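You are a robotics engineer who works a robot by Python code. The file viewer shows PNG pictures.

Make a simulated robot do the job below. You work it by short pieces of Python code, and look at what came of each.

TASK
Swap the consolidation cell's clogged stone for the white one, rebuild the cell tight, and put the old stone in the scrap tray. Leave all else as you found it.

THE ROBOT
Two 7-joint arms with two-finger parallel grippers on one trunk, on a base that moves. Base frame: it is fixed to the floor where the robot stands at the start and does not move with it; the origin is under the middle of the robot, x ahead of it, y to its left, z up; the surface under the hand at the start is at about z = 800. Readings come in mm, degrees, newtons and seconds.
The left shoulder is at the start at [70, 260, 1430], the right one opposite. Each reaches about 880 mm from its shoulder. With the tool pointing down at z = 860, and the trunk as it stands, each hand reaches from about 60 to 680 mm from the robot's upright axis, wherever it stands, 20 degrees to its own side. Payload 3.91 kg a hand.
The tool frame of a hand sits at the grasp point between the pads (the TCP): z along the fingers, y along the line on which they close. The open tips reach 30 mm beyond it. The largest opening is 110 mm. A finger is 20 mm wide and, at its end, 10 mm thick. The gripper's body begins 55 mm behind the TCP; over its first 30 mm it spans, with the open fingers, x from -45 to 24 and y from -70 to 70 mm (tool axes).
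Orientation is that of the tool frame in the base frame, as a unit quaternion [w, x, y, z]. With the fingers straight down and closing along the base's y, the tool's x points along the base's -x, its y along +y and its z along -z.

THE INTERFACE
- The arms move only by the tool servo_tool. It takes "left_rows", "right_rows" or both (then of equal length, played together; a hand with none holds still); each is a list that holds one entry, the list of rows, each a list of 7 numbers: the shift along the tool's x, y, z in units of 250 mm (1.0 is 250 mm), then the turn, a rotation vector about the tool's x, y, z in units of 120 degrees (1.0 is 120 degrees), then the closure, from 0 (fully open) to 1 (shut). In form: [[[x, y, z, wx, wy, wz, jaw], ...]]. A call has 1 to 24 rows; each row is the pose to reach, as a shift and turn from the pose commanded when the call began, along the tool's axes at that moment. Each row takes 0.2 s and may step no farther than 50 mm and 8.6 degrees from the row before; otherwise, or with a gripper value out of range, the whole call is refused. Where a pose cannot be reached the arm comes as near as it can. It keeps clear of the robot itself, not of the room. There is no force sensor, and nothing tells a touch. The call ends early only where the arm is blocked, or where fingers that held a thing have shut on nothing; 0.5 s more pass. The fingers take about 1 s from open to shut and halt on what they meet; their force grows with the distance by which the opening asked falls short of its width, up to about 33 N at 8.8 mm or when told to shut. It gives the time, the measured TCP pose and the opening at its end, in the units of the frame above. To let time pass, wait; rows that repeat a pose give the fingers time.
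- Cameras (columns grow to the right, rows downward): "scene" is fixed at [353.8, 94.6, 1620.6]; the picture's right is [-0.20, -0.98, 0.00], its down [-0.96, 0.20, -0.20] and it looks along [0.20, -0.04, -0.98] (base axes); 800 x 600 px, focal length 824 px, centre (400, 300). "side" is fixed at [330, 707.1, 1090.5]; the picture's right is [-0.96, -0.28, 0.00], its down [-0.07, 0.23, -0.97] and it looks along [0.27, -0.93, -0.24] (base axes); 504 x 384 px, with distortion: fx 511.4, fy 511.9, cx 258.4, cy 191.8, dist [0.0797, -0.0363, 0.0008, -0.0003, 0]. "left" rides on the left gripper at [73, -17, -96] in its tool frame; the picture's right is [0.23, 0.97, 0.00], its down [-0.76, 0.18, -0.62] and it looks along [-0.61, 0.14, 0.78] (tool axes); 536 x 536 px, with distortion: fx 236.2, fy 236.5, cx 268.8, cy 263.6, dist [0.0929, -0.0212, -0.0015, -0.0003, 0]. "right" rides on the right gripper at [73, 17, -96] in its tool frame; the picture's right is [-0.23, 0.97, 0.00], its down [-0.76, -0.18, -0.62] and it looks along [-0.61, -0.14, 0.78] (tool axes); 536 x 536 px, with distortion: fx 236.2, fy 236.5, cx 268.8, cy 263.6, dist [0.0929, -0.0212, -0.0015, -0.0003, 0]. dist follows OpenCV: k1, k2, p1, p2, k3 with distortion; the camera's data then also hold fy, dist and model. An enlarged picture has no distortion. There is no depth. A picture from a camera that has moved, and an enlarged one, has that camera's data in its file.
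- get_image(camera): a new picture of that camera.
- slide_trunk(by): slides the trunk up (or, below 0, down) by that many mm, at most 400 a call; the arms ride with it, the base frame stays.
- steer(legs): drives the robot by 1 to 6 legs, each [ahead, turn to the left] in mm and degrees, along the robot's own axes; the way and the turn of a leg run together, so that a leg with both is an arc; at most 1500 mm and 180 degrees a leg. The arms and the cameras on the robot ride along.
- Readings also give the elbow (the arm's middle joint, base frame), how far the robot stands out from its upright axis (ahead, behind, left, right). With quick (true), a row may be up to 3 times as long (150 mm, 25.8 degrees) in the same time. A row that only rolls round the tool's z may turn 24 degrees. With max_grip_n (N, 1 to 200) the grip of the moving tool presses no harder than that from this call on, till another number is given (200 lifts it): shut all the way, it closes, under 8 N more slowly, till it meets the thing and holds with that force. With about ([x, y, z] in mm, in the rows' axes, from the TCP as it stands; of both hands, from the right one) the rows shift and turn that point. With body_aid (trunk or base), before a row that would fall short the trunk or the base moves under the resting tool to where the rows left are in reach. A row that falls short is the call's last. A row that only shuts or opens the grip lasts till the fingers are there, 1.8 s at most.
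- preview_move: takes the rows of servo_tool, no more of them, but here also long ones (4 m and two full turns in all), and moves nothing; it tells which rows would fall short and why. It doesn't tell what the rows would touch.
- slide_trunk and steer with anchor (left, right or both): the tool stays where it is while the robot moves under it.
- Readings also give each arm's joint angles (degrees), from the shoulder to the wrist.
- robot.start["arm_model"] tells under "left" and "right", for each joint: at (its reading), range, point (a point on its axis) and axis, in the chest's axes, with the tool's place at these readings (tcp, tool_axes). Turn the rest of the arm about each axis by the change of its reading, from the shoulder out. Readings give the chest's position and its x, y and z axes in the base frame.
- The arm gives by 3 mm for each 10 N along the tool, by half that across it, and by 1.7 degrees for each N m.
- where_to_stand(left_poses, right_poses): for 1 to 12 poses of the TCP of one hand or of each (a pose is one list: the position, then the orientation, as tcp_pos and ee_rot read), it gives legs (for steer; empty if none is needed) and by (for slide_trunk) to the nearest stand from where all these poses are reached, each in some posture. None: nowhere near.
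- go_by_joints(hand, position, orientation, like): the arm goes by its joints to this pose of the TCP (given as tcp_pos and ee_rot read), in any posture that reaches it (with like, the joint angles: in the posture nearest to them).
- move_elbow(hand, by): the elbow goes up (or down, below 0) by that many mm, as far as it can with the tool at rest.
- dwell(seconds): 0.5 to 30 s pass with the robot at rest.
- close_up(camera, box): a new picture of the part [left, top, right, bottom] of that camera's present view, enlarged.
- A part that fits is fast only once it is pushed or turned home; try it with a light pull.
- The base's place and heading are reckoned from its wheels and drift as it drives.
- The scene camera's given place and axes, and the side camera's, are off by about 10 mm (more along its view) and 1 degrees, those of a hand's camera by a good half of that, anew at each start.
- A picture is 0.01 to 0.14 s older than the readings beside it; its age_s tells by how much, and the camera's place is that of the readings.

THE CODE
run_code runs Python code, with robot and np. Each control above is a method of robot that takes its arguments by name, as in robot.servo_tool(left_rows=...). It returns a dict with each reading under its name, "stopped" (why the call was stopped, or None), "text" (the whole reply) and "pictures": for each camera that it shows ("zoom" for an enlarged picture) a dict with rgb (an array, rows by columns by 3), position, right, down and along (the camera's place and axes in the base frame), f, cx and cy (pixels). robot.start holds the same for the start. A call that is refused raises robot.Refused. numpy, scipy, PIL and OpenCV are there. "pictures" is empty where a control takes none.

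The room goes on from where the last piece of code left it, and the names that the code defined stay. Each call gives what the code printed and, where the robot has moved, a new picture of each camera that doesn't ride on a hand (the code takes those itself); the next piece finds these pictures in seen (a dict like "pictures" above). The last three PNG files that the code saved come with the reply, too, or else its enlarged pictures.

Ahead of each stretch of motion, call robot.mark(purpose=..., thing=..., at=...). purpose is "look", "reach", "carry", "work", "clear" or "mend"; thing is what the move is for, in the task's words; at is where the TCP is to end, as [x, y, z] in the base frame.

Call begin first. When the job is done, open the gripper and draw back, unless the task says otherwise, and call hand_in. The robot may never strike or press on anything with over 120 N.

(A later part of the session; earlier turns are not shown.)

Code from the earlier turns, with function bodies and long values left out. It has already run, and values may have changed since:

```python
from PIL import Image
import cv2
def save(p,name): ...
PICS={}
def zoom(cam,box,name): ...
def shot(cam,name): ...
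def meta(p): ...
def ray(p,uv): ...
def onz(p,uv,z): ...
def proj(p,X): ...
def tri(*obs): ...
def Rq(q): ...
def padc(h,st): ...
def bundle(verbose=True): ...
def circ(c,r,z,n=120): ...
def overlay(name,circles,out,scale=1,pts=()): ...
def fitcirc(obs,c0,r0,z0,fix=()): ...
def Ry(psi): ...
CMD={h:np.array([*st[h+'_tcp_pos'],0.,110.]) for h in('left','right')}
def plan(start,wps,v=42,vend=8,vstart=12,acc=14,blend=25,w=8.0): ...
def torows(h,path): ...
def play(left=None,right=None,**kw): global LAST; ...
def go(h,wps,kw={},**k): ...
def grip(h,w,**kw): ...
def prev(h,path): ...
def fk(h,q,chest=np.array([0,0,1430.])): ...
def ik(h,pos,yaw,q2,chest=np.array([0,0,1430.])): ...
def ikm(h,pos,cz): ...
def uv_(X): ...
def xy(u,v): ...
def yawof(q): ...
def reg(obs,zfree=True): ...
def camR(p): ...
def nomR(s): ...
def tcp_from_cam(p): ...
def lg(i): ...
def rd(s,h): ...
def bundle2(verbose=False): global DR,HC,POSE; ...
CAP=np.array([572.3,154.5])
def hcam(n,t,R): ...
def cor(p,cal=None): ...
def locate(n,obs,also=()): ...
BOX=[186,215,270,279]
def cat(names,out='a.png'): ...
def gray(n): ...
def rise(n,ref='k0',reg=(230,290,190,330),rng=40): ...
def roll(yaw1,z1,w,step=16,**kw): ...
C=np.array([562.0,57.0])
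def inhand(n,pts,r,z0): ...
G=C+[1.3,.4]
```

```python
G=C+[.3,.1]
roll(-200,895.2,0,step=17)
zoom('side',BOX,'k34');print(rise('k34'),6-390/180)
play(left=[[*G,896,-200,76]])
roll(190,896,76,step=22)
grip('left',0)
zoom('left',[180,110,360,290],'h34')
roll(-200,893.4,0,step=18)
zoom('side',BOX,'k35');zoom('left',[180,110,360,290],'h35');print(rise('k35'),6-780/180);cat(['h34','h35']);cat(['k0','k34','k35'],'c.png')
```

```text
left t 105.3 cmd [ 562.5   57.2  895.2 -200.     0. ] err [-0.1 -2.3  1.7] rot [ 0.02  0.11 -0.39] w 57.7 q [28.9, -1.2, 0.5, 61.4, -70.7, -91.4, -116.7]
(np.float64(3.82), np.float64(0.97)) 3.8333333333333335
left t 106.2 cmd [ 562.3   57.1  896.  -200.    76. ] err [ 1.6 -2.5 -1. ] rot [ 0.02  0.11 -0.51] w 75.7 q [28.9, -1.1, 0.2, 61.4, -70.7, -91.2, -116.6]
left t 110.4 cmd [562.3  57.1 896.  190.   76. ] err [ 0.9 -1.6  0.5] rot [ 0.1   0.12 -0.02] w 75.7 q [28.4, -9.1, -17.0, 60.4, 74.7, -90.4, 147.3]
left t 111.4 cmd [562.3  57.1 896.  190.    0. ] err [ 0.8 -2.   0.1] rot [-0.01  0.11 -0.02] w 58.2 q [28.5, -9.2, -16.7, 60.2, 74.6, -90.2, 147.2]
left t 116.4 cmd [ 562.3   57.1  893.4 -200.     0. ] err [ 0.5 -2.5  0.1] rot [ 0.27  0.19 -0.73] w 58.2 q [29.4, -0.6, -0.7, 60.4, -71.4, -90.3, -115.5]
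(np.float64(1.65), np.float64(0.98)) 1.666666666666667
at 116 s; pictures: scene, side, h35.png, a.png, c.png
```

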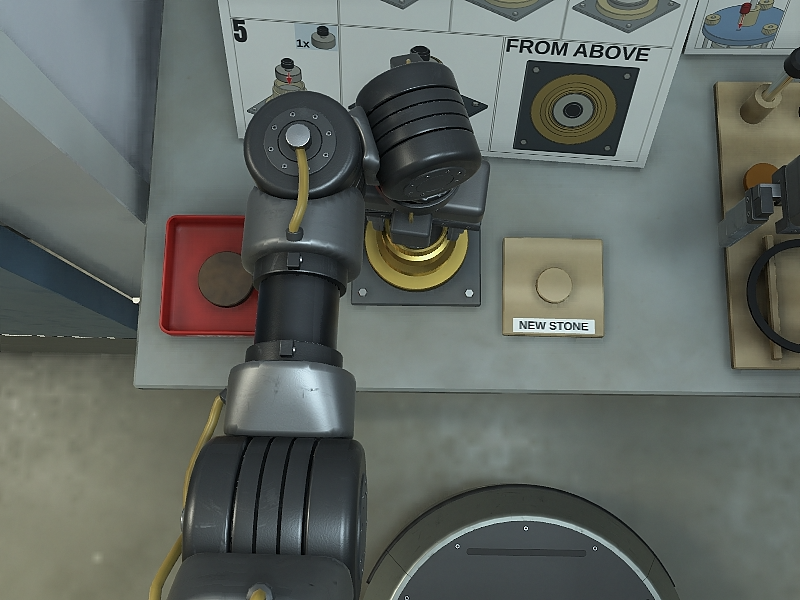

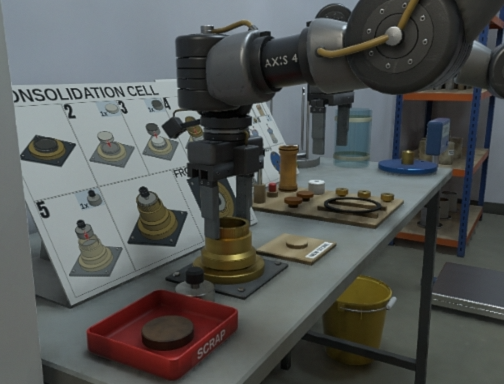

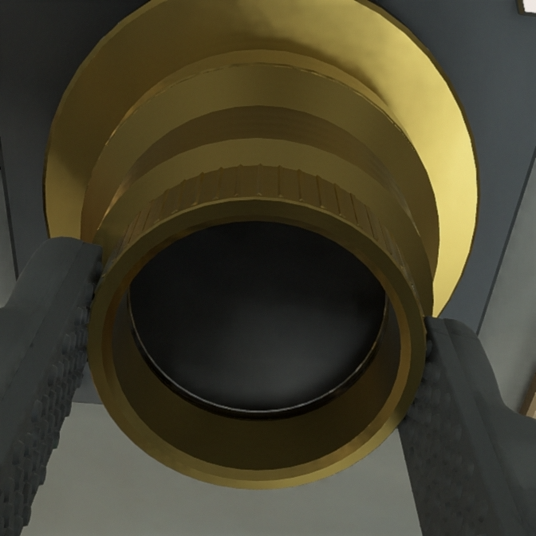

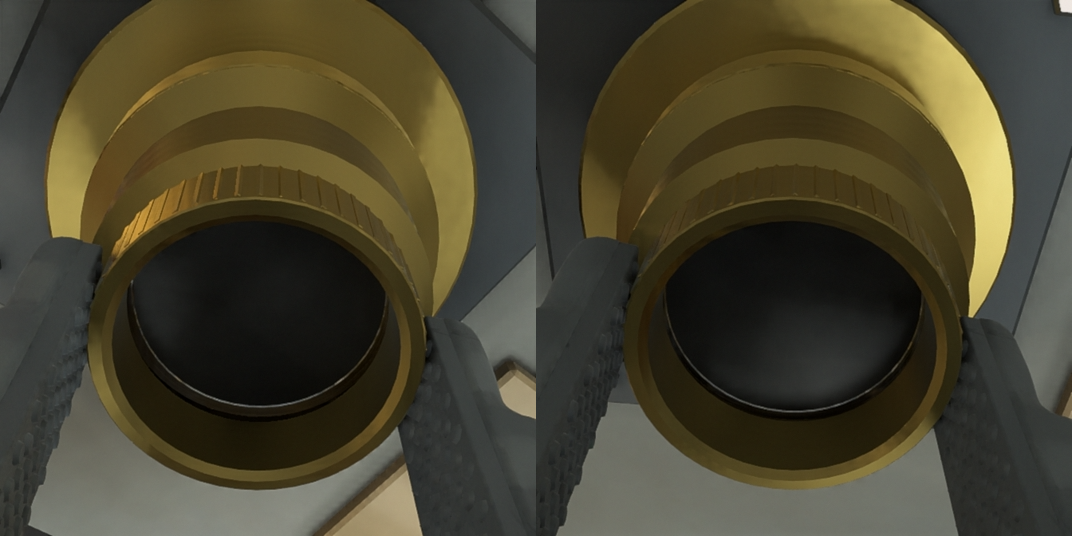

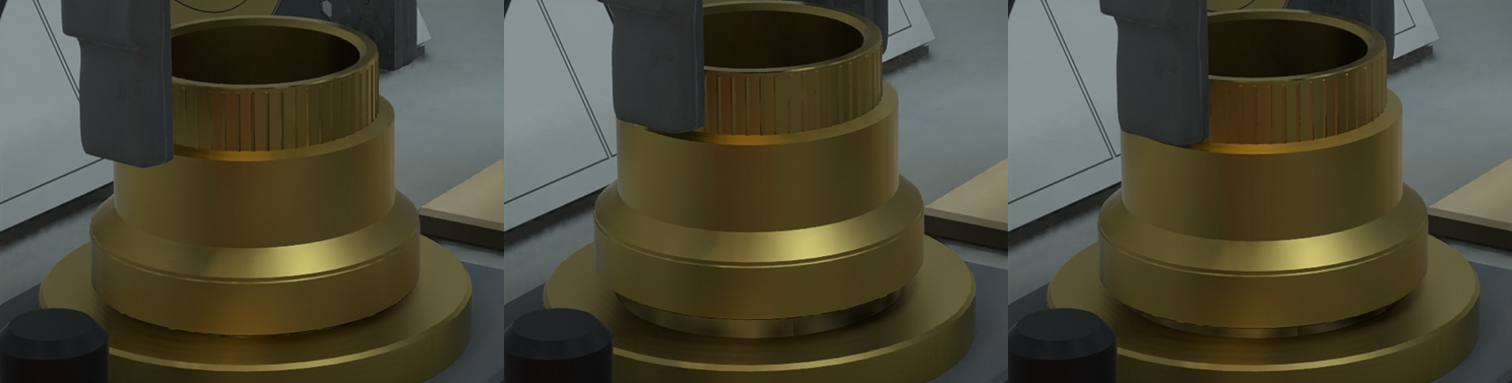

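```python
play(left=[[*G,893.8,-200,76]])
roll(170,893.8,76,step=22)
grip('left',0)
zoom('left',[180,110,360,290],'h36')
ys=[161]+list(np.arange(143,-92,-18))+[-104,-113,-119,-124,-128,-132]
play(left=[[*G,893.4-(170-y)/180,y,0] for y in ys])
zoom('side',BOX,'k37');zoom('left',[180,110,360,290],'h37');print(rise('k37'),rise('k37',reg=(70,170,220,330)));cat(['h36','h37']);cat(['k0','k37'],'c.png')
```

```text
left t 117.1 cmd [ 562.3   57.1  893.8 -200.    76. ] err [ 1.6 -2.6  0.4] rot [ 0.17  0.32 -0.28] w 76.7 q [29.4, -0.6, -0.8, 60.4, -71.3, -90.2, -115.2]
left t 121.0 cmd [562.3  57.1 893.8 170.   76. ] err [ 1.7 -1.2  0.5] rot [0.13 0.22 0.02] w 76.7 q [27.6, -8.4, -17.6, 61.4, 69.9, -90.9, 132.4]
left t 122.1 cmd [562.3  57.1 893.8 170.    0. ] err [ 0.9 -2.2  0.3] rot [ 0.13  0.22 -0.33] w 58.3 q [27.6, -8.4, -17.6, 61.4, 69.9, -90.9, 132.2]
left t 126.6 cmd [ 562.3   57.1  891.7 -132.     0. ] err [ 0.2 -3.2 -0.1] rot [0.21 0.09 1.18] w 58.7 q [28.6, -0.6, -0.9, 61.5, -69.1, -90.2, -47.8]
(np.float64(-0.0), np.float64(0.54)) (np.float64(-0.0), np.float64(0.71))
at 127 s; pictures: scene, side, h37.png, a.png, c.png
```

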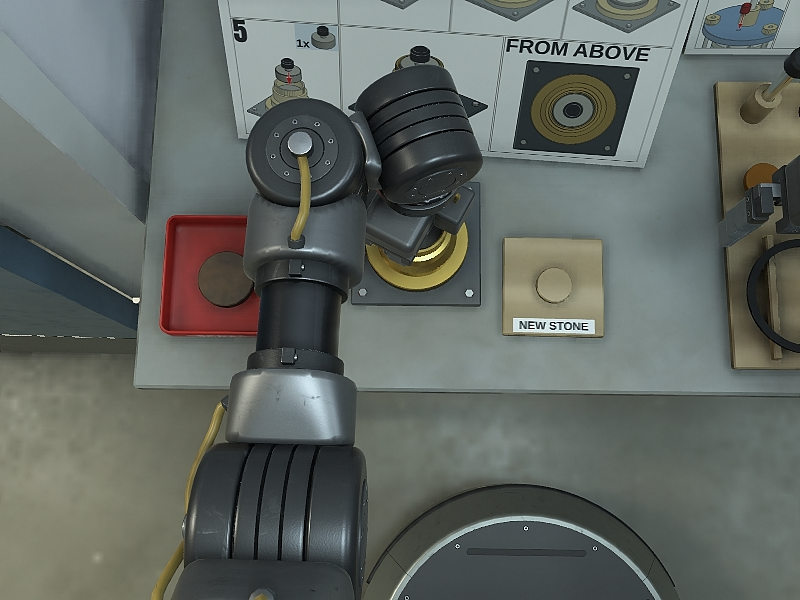

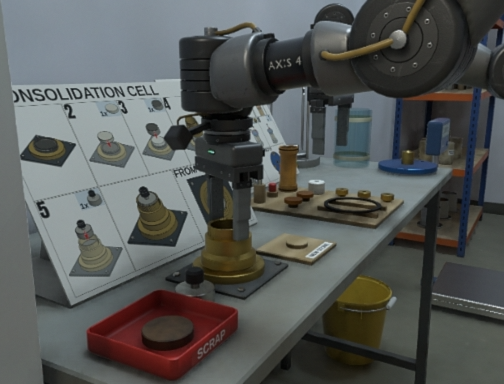

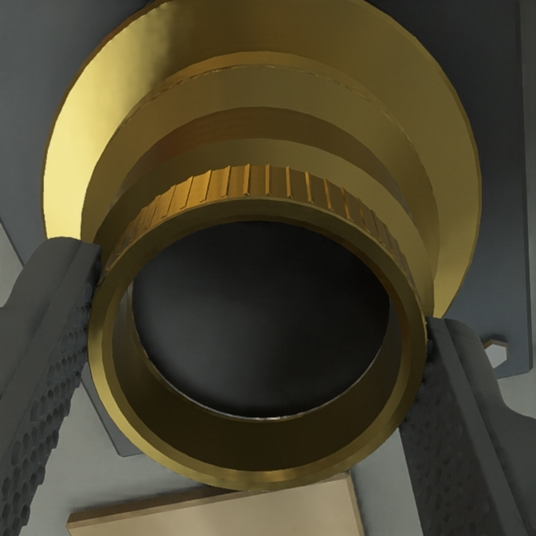

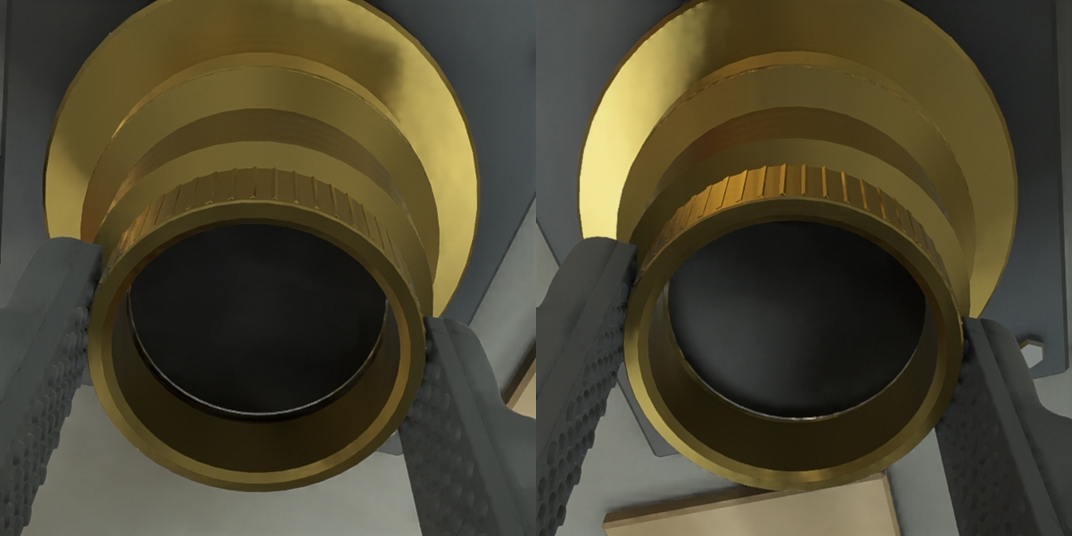

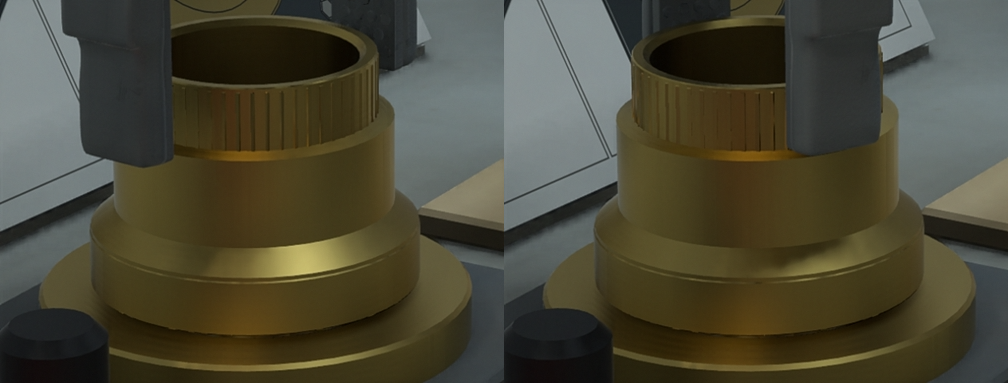

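```python
play(left=[[*G,891.7,y,0] for y in(-135,-138,-141)])
zoom('side',BOX,'k38');zoom('left',[180,110,360,290],'h38');print(rise('k38'),rise('k38',reg=(70,170,180,280)));cat(['h37','h38'])
Image.fromarray(cv2.resize(np.vstack([np.asarray(PICS[n]['rgb']).astype(np.uint8)[70:165,110:400] for n in('k0','k37','k38')]),None,fx=3,fy=3,interpolation=cv2.INTER_CUBIC)).save('c.png')
```

```text
left t 127.6 cmd [ 562.3   57.1  891.7 -141.     0. ] err [ 0.3 -3.2 -0.3] rot [0.   0.   0.52] w 58.5 q [29.2, -0.1, -1.8, 60.6, -71.1, -89.3, -55.0]
(np.float64(-0.0), np.float64(0.67)) (np.float64(-0.07), np.float64(0.72))
at 128 s; pictures: scene, side, h38.png, a.png, c.png
```

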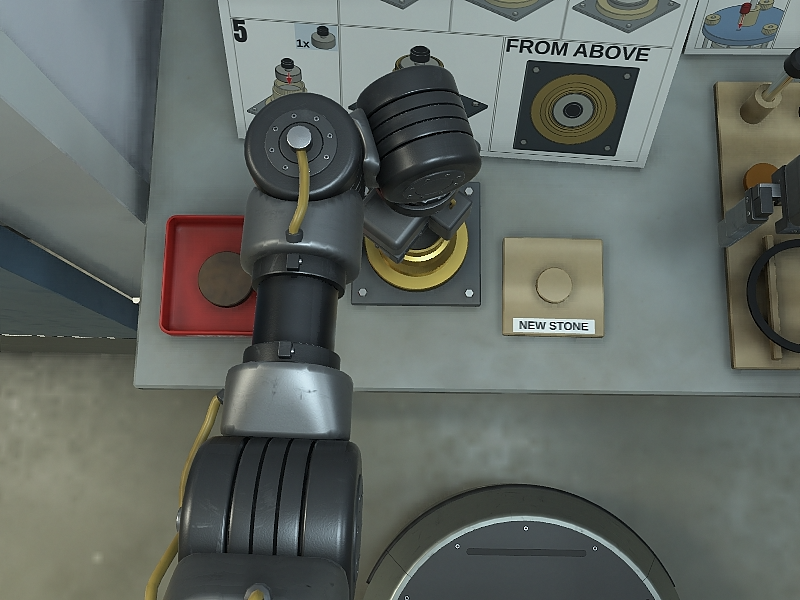

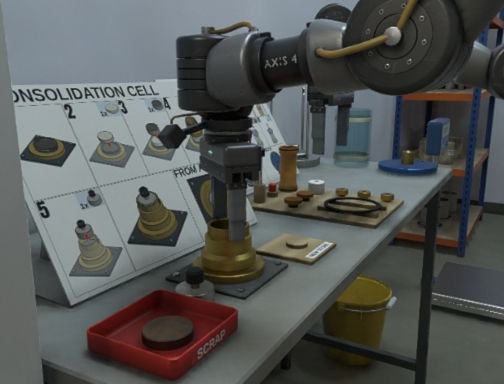

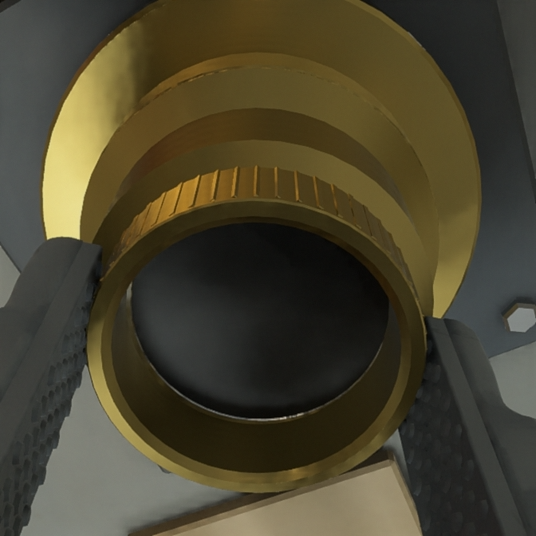

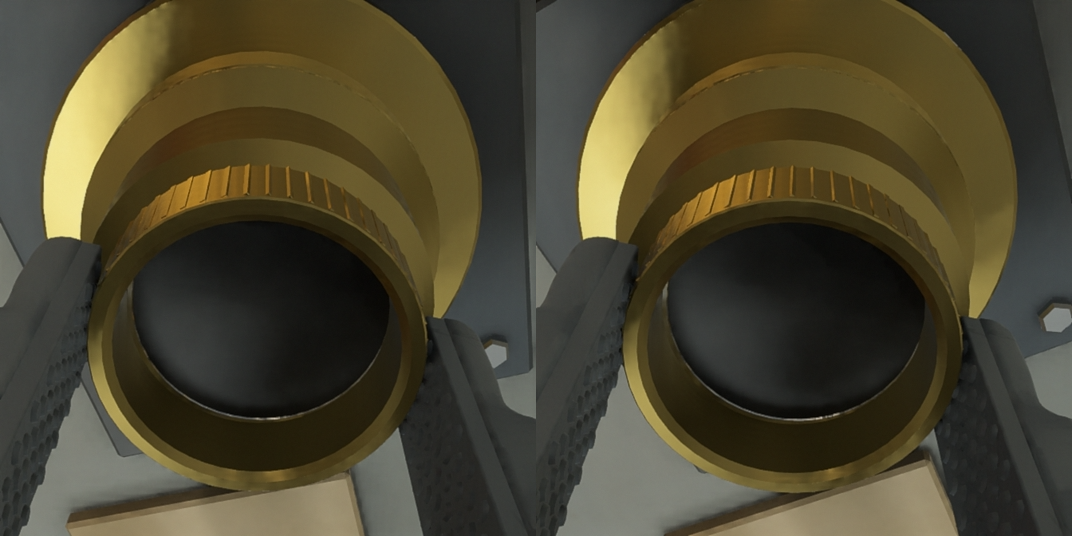

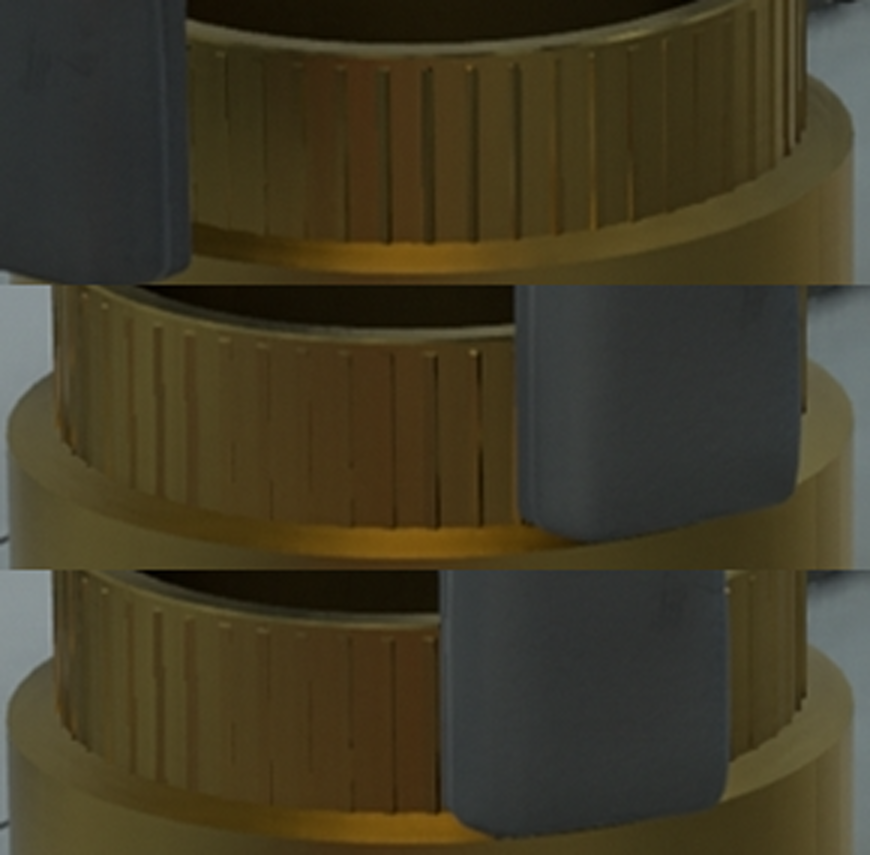

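```python
robot.mark(purpose='work',thing='collar of the cell (light pull)',at=[*C,895])
play(left=[[*G,895.5,-141,0]])
zoom('side',BOX,'k39');rr=rise('k39',ref='k38');print(rr);assert abs(rr[0])<.3
robot.mark(purpose='clear',thing='collar of the cell',at=[*C,925])
grip('left',76)
robot.mark(purpose='reach',thing='loading cap of the cell',at=[*CAP,853])
go('left',[[*G,928,-139,76],[*CAP,922,-105,50],[*CAP,853,-102.4,46]],v=35,vend=4,blend=[14,22])
zoom('left',[100,60,440,400],'h40');zoom('side',[150,220,260,304],'d40');zoom('scene',[350,175,483,275],'s40');cat(['l6','h40']);cat(['d6','d40'],'b.png');cat(['s7','s40'],'c.png')
```

```text
left t 128.1 cmd [ 562.3   57.1  895.5 -141.     0. ] err [ 0.2 -3.2 -4.1] rot [-0.04  0.11 -0.1 ] w 58.1 q [28.3, -1.0, -0.2, 62.1, -69.3, -90.9, -58.3]
(np.float64(-0.0), np.float64(1.0))
left t 128.9 cmd [ 562.3   57.1  895.5 -141.    76. ] err [ 1.1 -3.1  0.3] rot [-0.04  0.11 -0.1 ] w 76.2 q [28.5, -1.3, 0.6, 62.0, -69.8, -91.6, -58.3]
left t 131.3 cmd [ 572.3  154.5  853.  -102.4   46. ] err [ 2.1 -3.4 -0.3] rot [ 0.02  0.16 -0.26] w 46.3 q [22.1, 5.7, 4.2, 64.3, -48.6, -85.3, -47.4]
at 131 s; pictures: scene, side, a.png, b.png, c.png
```

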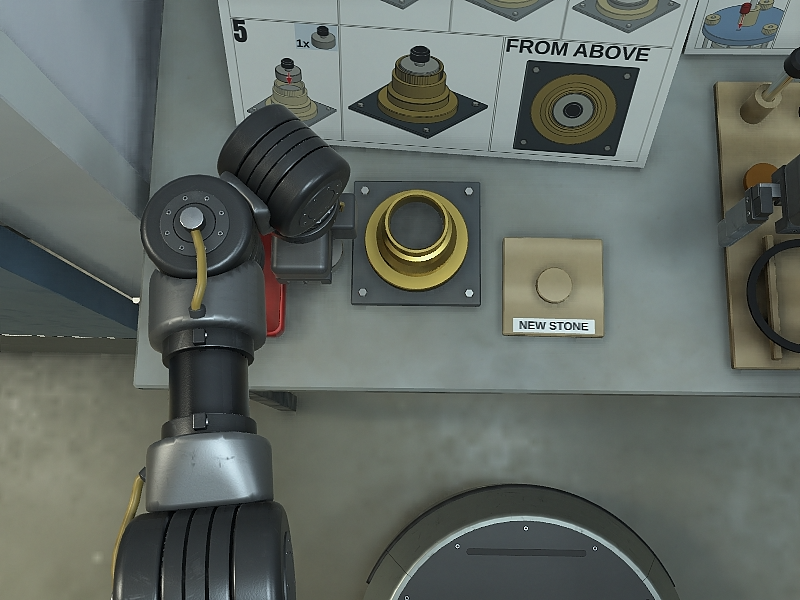

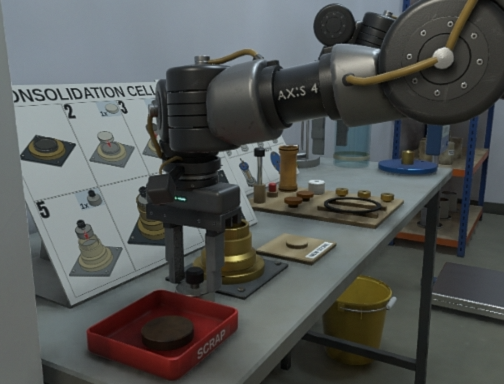

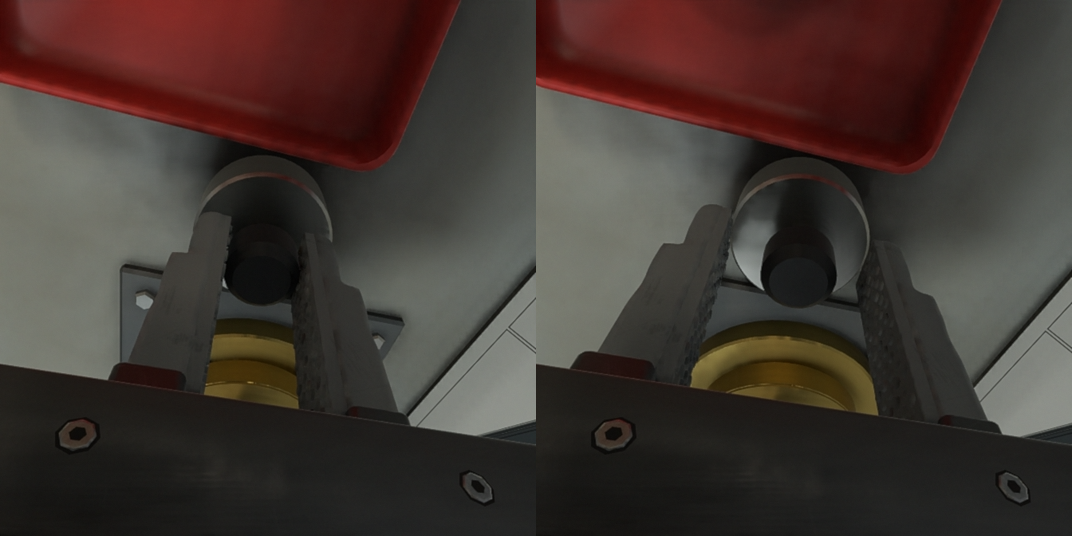

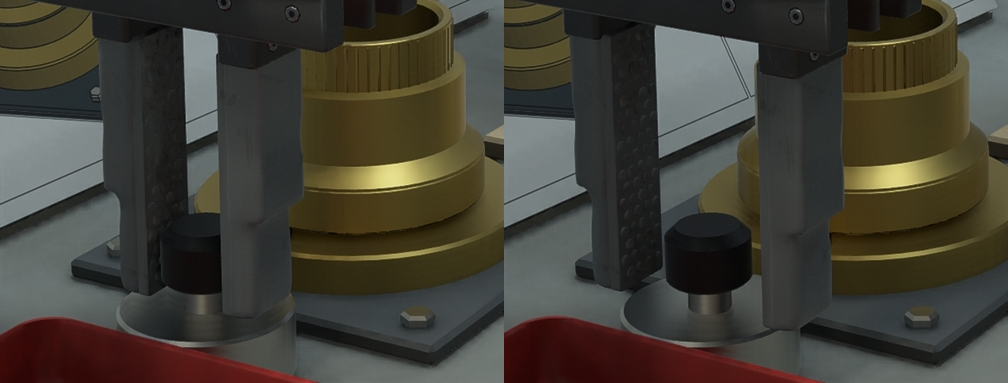

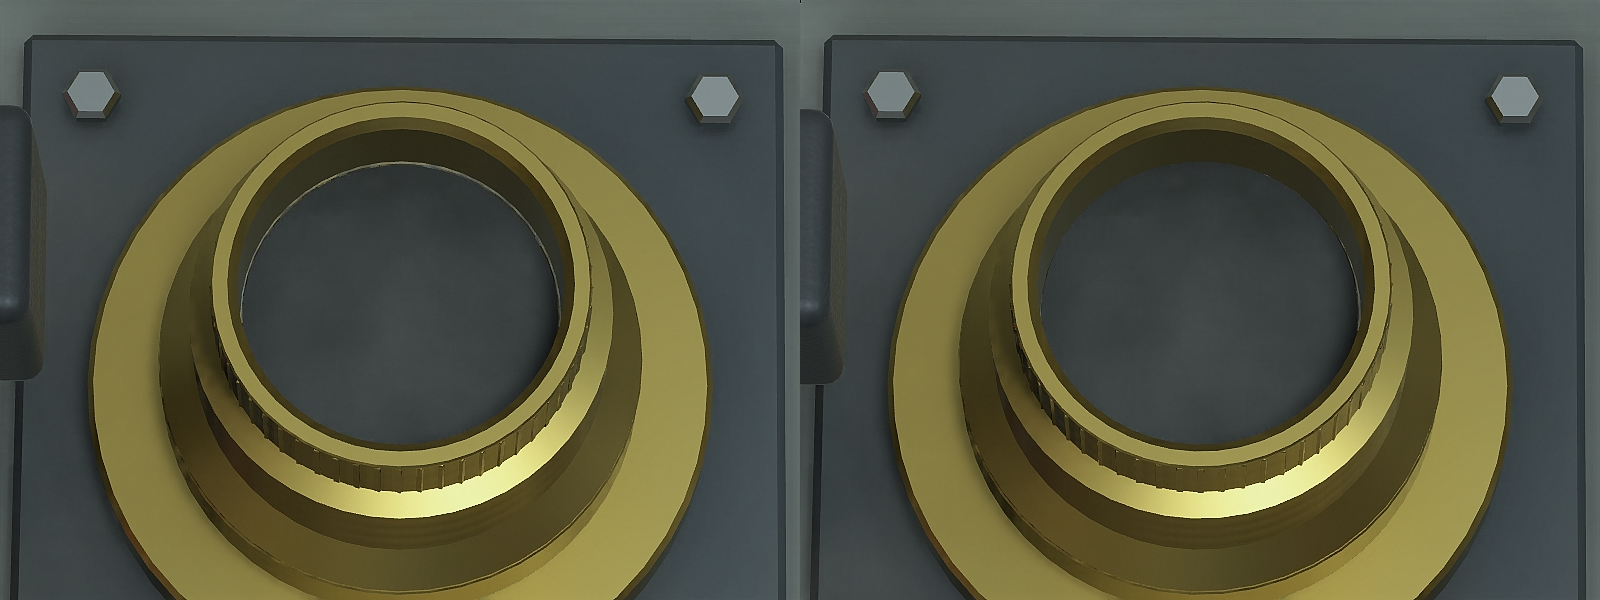

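```python
grip('left',0,max_grip_n=25)
robot.mark(purpose='carry',thing='loading cap into the cell',at=[*C,911])
go('left',[[*CAP,948,-102.4,0],[*C,948,-102.4,0],[*C,933,-102.4,0]],v=30,vstart=5,vend=3,blend=[26,10])
BX2=[186,190,270,254]
zoom('left',[130,80,400,350],'h41');zoom('side',BX2,'k41')
```

```text
left t 132.8 cmd [ 572.3  154.5  853.  -102.4    0. ] err [ 1.3 -3.5 -1. ] rot [ 0.02  0.16 -0.26] w 23.5 q [22.1, 5.7, 4.1, 64.2, -48.5, -85.2, -47.4]
left t 135.0 cmd [ 562.    57.   933.  -102.4    0. ] err [ 0.2 -2.5  1.6] rot [ 0.02  0.16 -0.26] w 23.1 q [24.5, -8.5, 9.7, 75.4, -54.0, -104.7, -42.2]
at 135 s; pictures: scene, side, h41.png, k41.png
```

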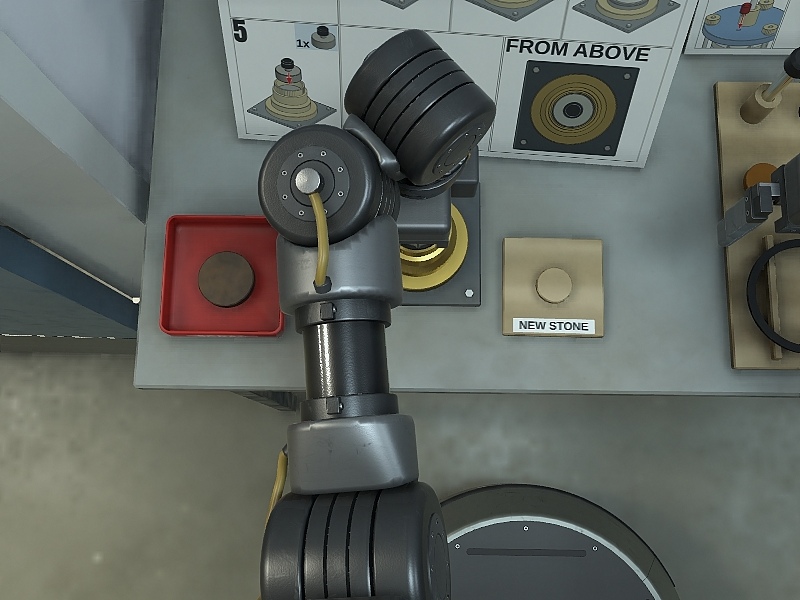

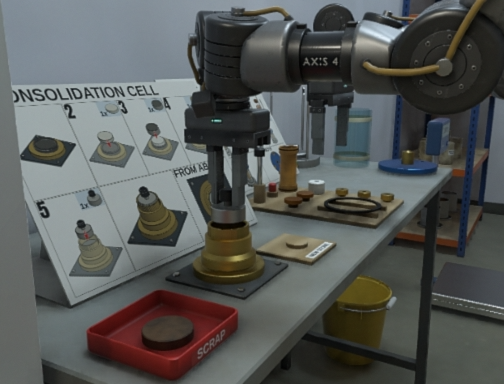

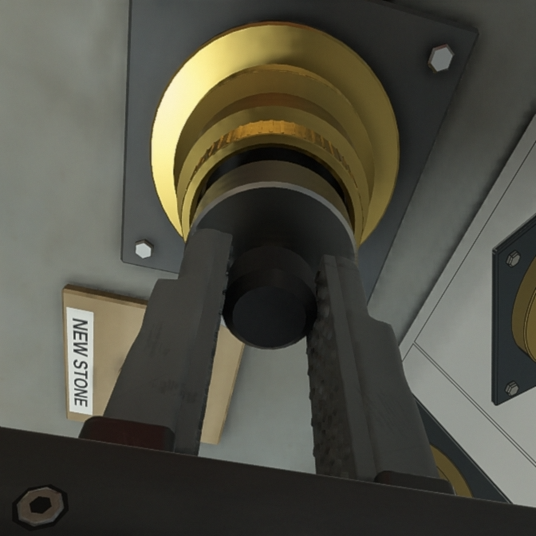

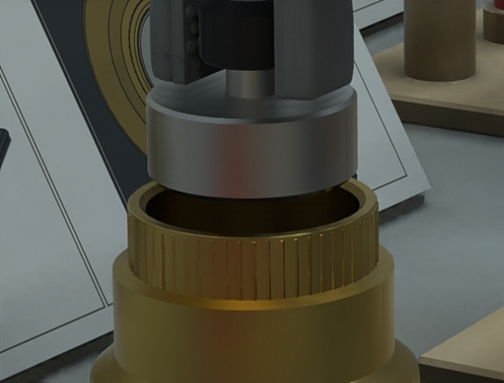

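```python
tt,RR=locate('h41',dict(bFL=(442.5,58),bNR=(143,249),lBL=(66,307),lTL=(94,312),lBR=(69,411),lTR=(93,415)))
print('knob',fitcirc([('h41',[(223,310),(316,312),(269,349)])],C,12,920,fix=(2,)))
print('cap',fitcirc([('h41',[(272,182),(215,205),(330,208)]),('k41',[(146,96),(358,94),(252,125)])],C,24.8,898))
print('cap bottom',fitcirc([('h41',[(274,160)]),('k41',[(148,167),(358,165),(253,198)])],C,24.8,880))
print('collar',fitcirc([('h41',[(274,135)]),('k41',[(126,201),(378,199),(252,238)])],C,29.5,875))
```

```text
TCP [561.81  56.28 934.77] minus cmd [-0.19 -0.72  1.77] res [-0.4 -0.5  0.9  0.5  0.4 -0.2 -0.7 -0.1  0.6  0.4 -0.7  0.2] tilt [0.08 0.22 0.  ]
knob (array([561.57,  53.78,  12.  , 919.24]), array([-0., -0., -0.]))
cap (array([562.29,  55.57,  24.75, 900.88]), array([ 2.4, -0.6, -3.4,  1.5, -0.2,  0.4]))
cap bottom (array([562.15,  56.51,  24.78, 883.76]), array([-0.,  0., -0., -0.]))
collar (array([562.63,  56.07,  29.78, 875.62]), array([ 0., -0., -0.,  0.]))
at 135 s; pictures: none, as the robot has not moved
```

```python
g=C+[.1,.4]
play(left=[[*g,z,-102.4,0] for z in(930,926.5,923,919,915,911.5,909,907.3)])
zoom('side',[185,170,275,260],'d42');zoom('left',[130,80,400,350],'h42');cat(['d3','d42'])
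```

```text
left t 136.8 cmd [ 562.1   57.4  907.3 -102.4    0. ] err [ 0.8 -3.3  2.7] rot [ 0.02  0.16 -0.26] w 23.1 q [24.6, -5.0, 4.5, 70.6, -52.5, -98.2, -39.6]
at 137 s; pictures: scene, side, d42.png, h42.png, a.png
```

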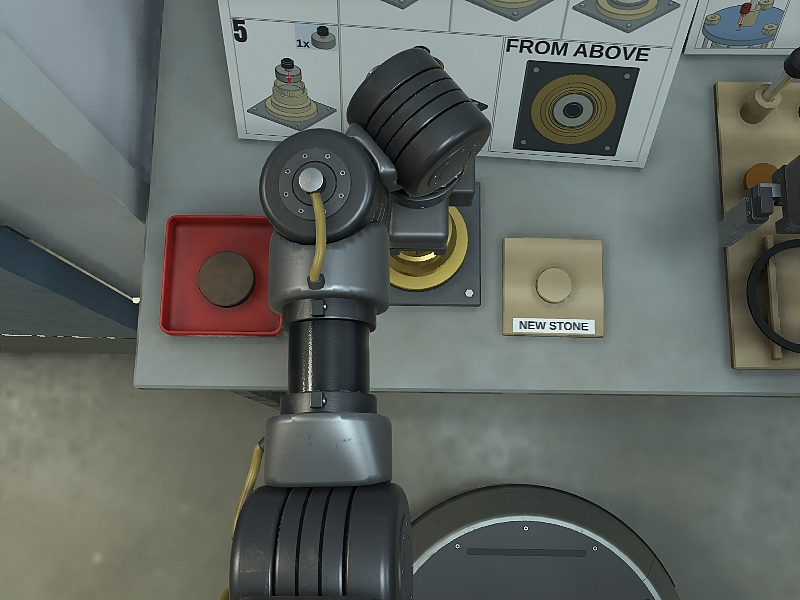

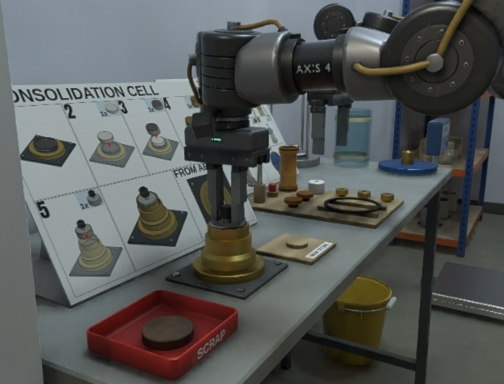

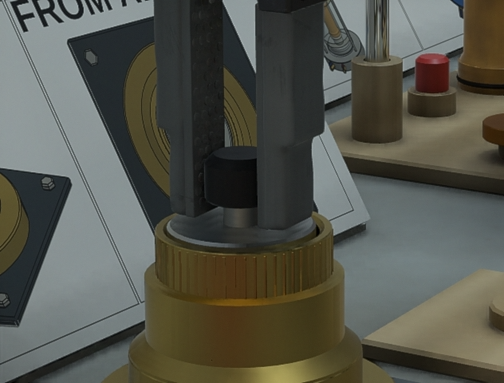

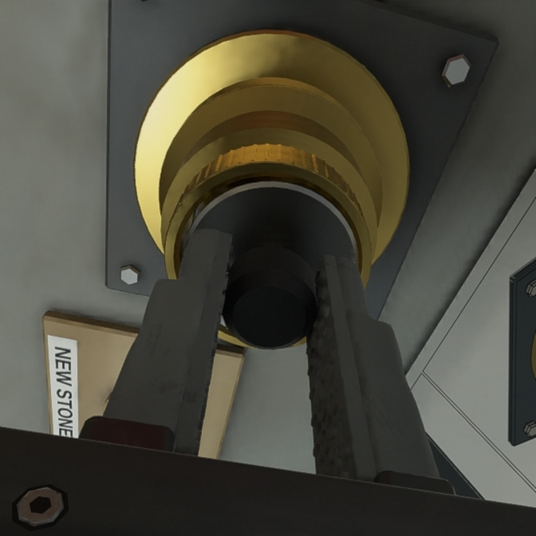

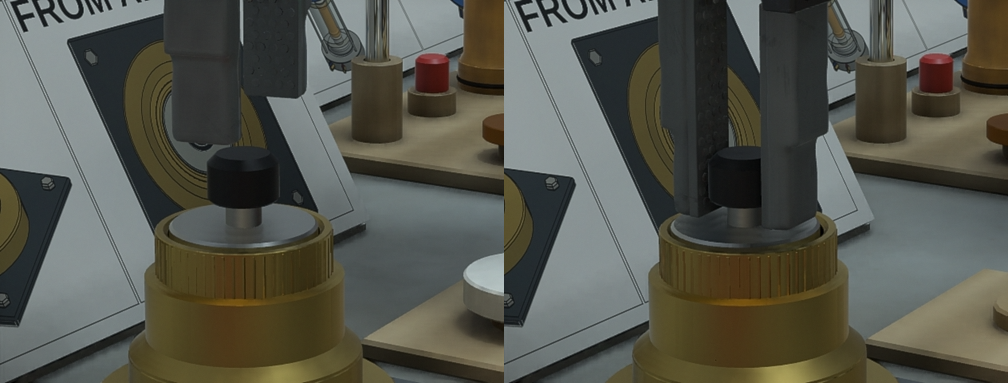

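```python
robot.mark(purpose='clear',thing='consolidation cell',at=[550,215,965])
play(left=[[*g,908.6,-102.4,56]])
path=plan(CMD['left'],[[*g,962,-102.4,90],[550,215,965,-80,110]],v=40,blend=18)
print(robot.preview_move(left_rows=[torows('left',path)])['text'])
play(left=path)
zoom('side',[185,170,275,260],'d43');zoom('scene',[340,150,620,360],'s43');zoom('side',[70,200,345,384],'d44');cat(['d3','d43']);cat(['s0','s43'],'b.png')
```

```text
left t 138.1 cmd [ 562.1   57.4  908.6 -102.4   56. ] err [ 0.8 -1.1  1.3] rot [ 0.02  0.16 -0.26] w 56.3 q [24.4, -5.0, 4.8, 70.9, -52.7, -98.4, -39.8]
every row is in reach
left t 140.1 cmd [550. 215. 965. -80. 110.] err [ 3.1 -1.5  0.1] rot [-0.32 -0.03 -0.27] w 109.9 q [20.2, -7.6, 32.1, 93.9, -44.3, -114.1, -54.5]
at 140 s; pictures: scene, side, d44.png, a.png, b.png
```

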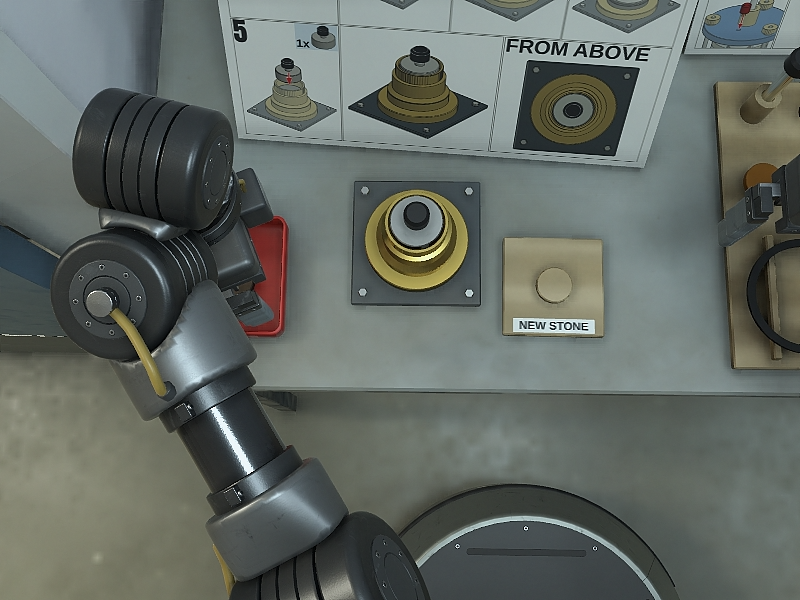

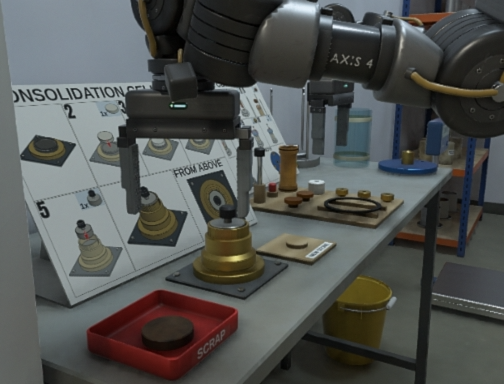

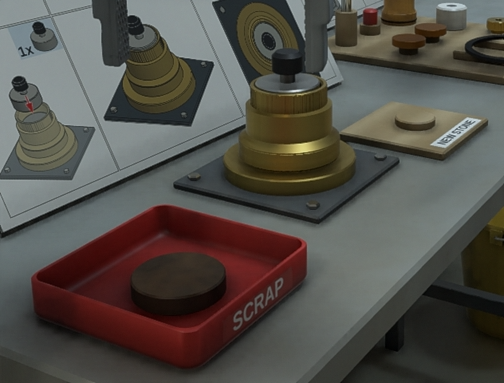

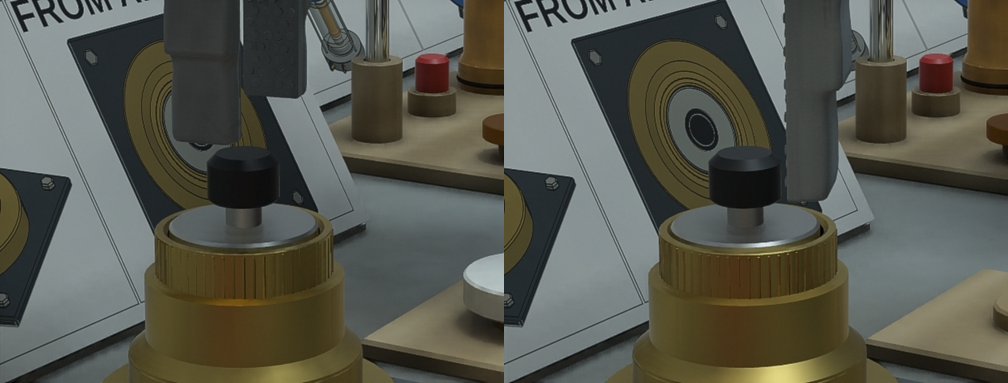

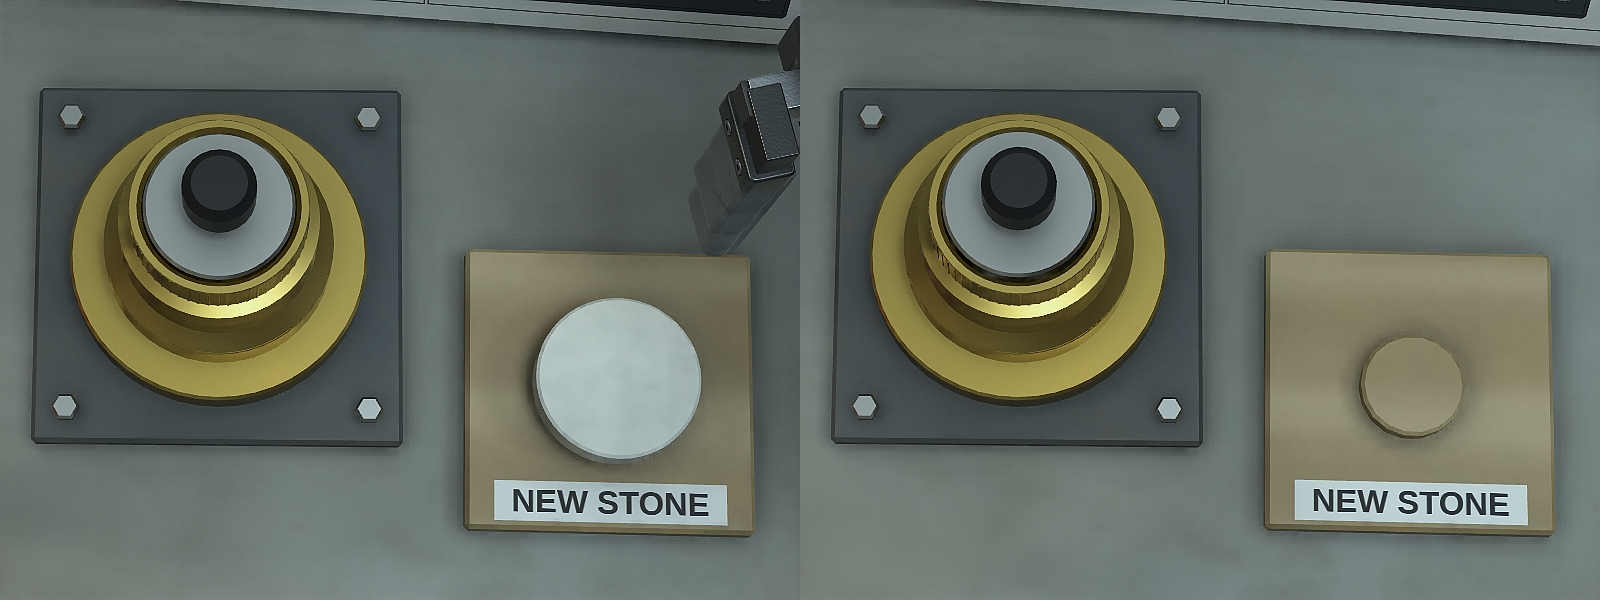

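Request:
hand_in()

```text
Handed in.
```

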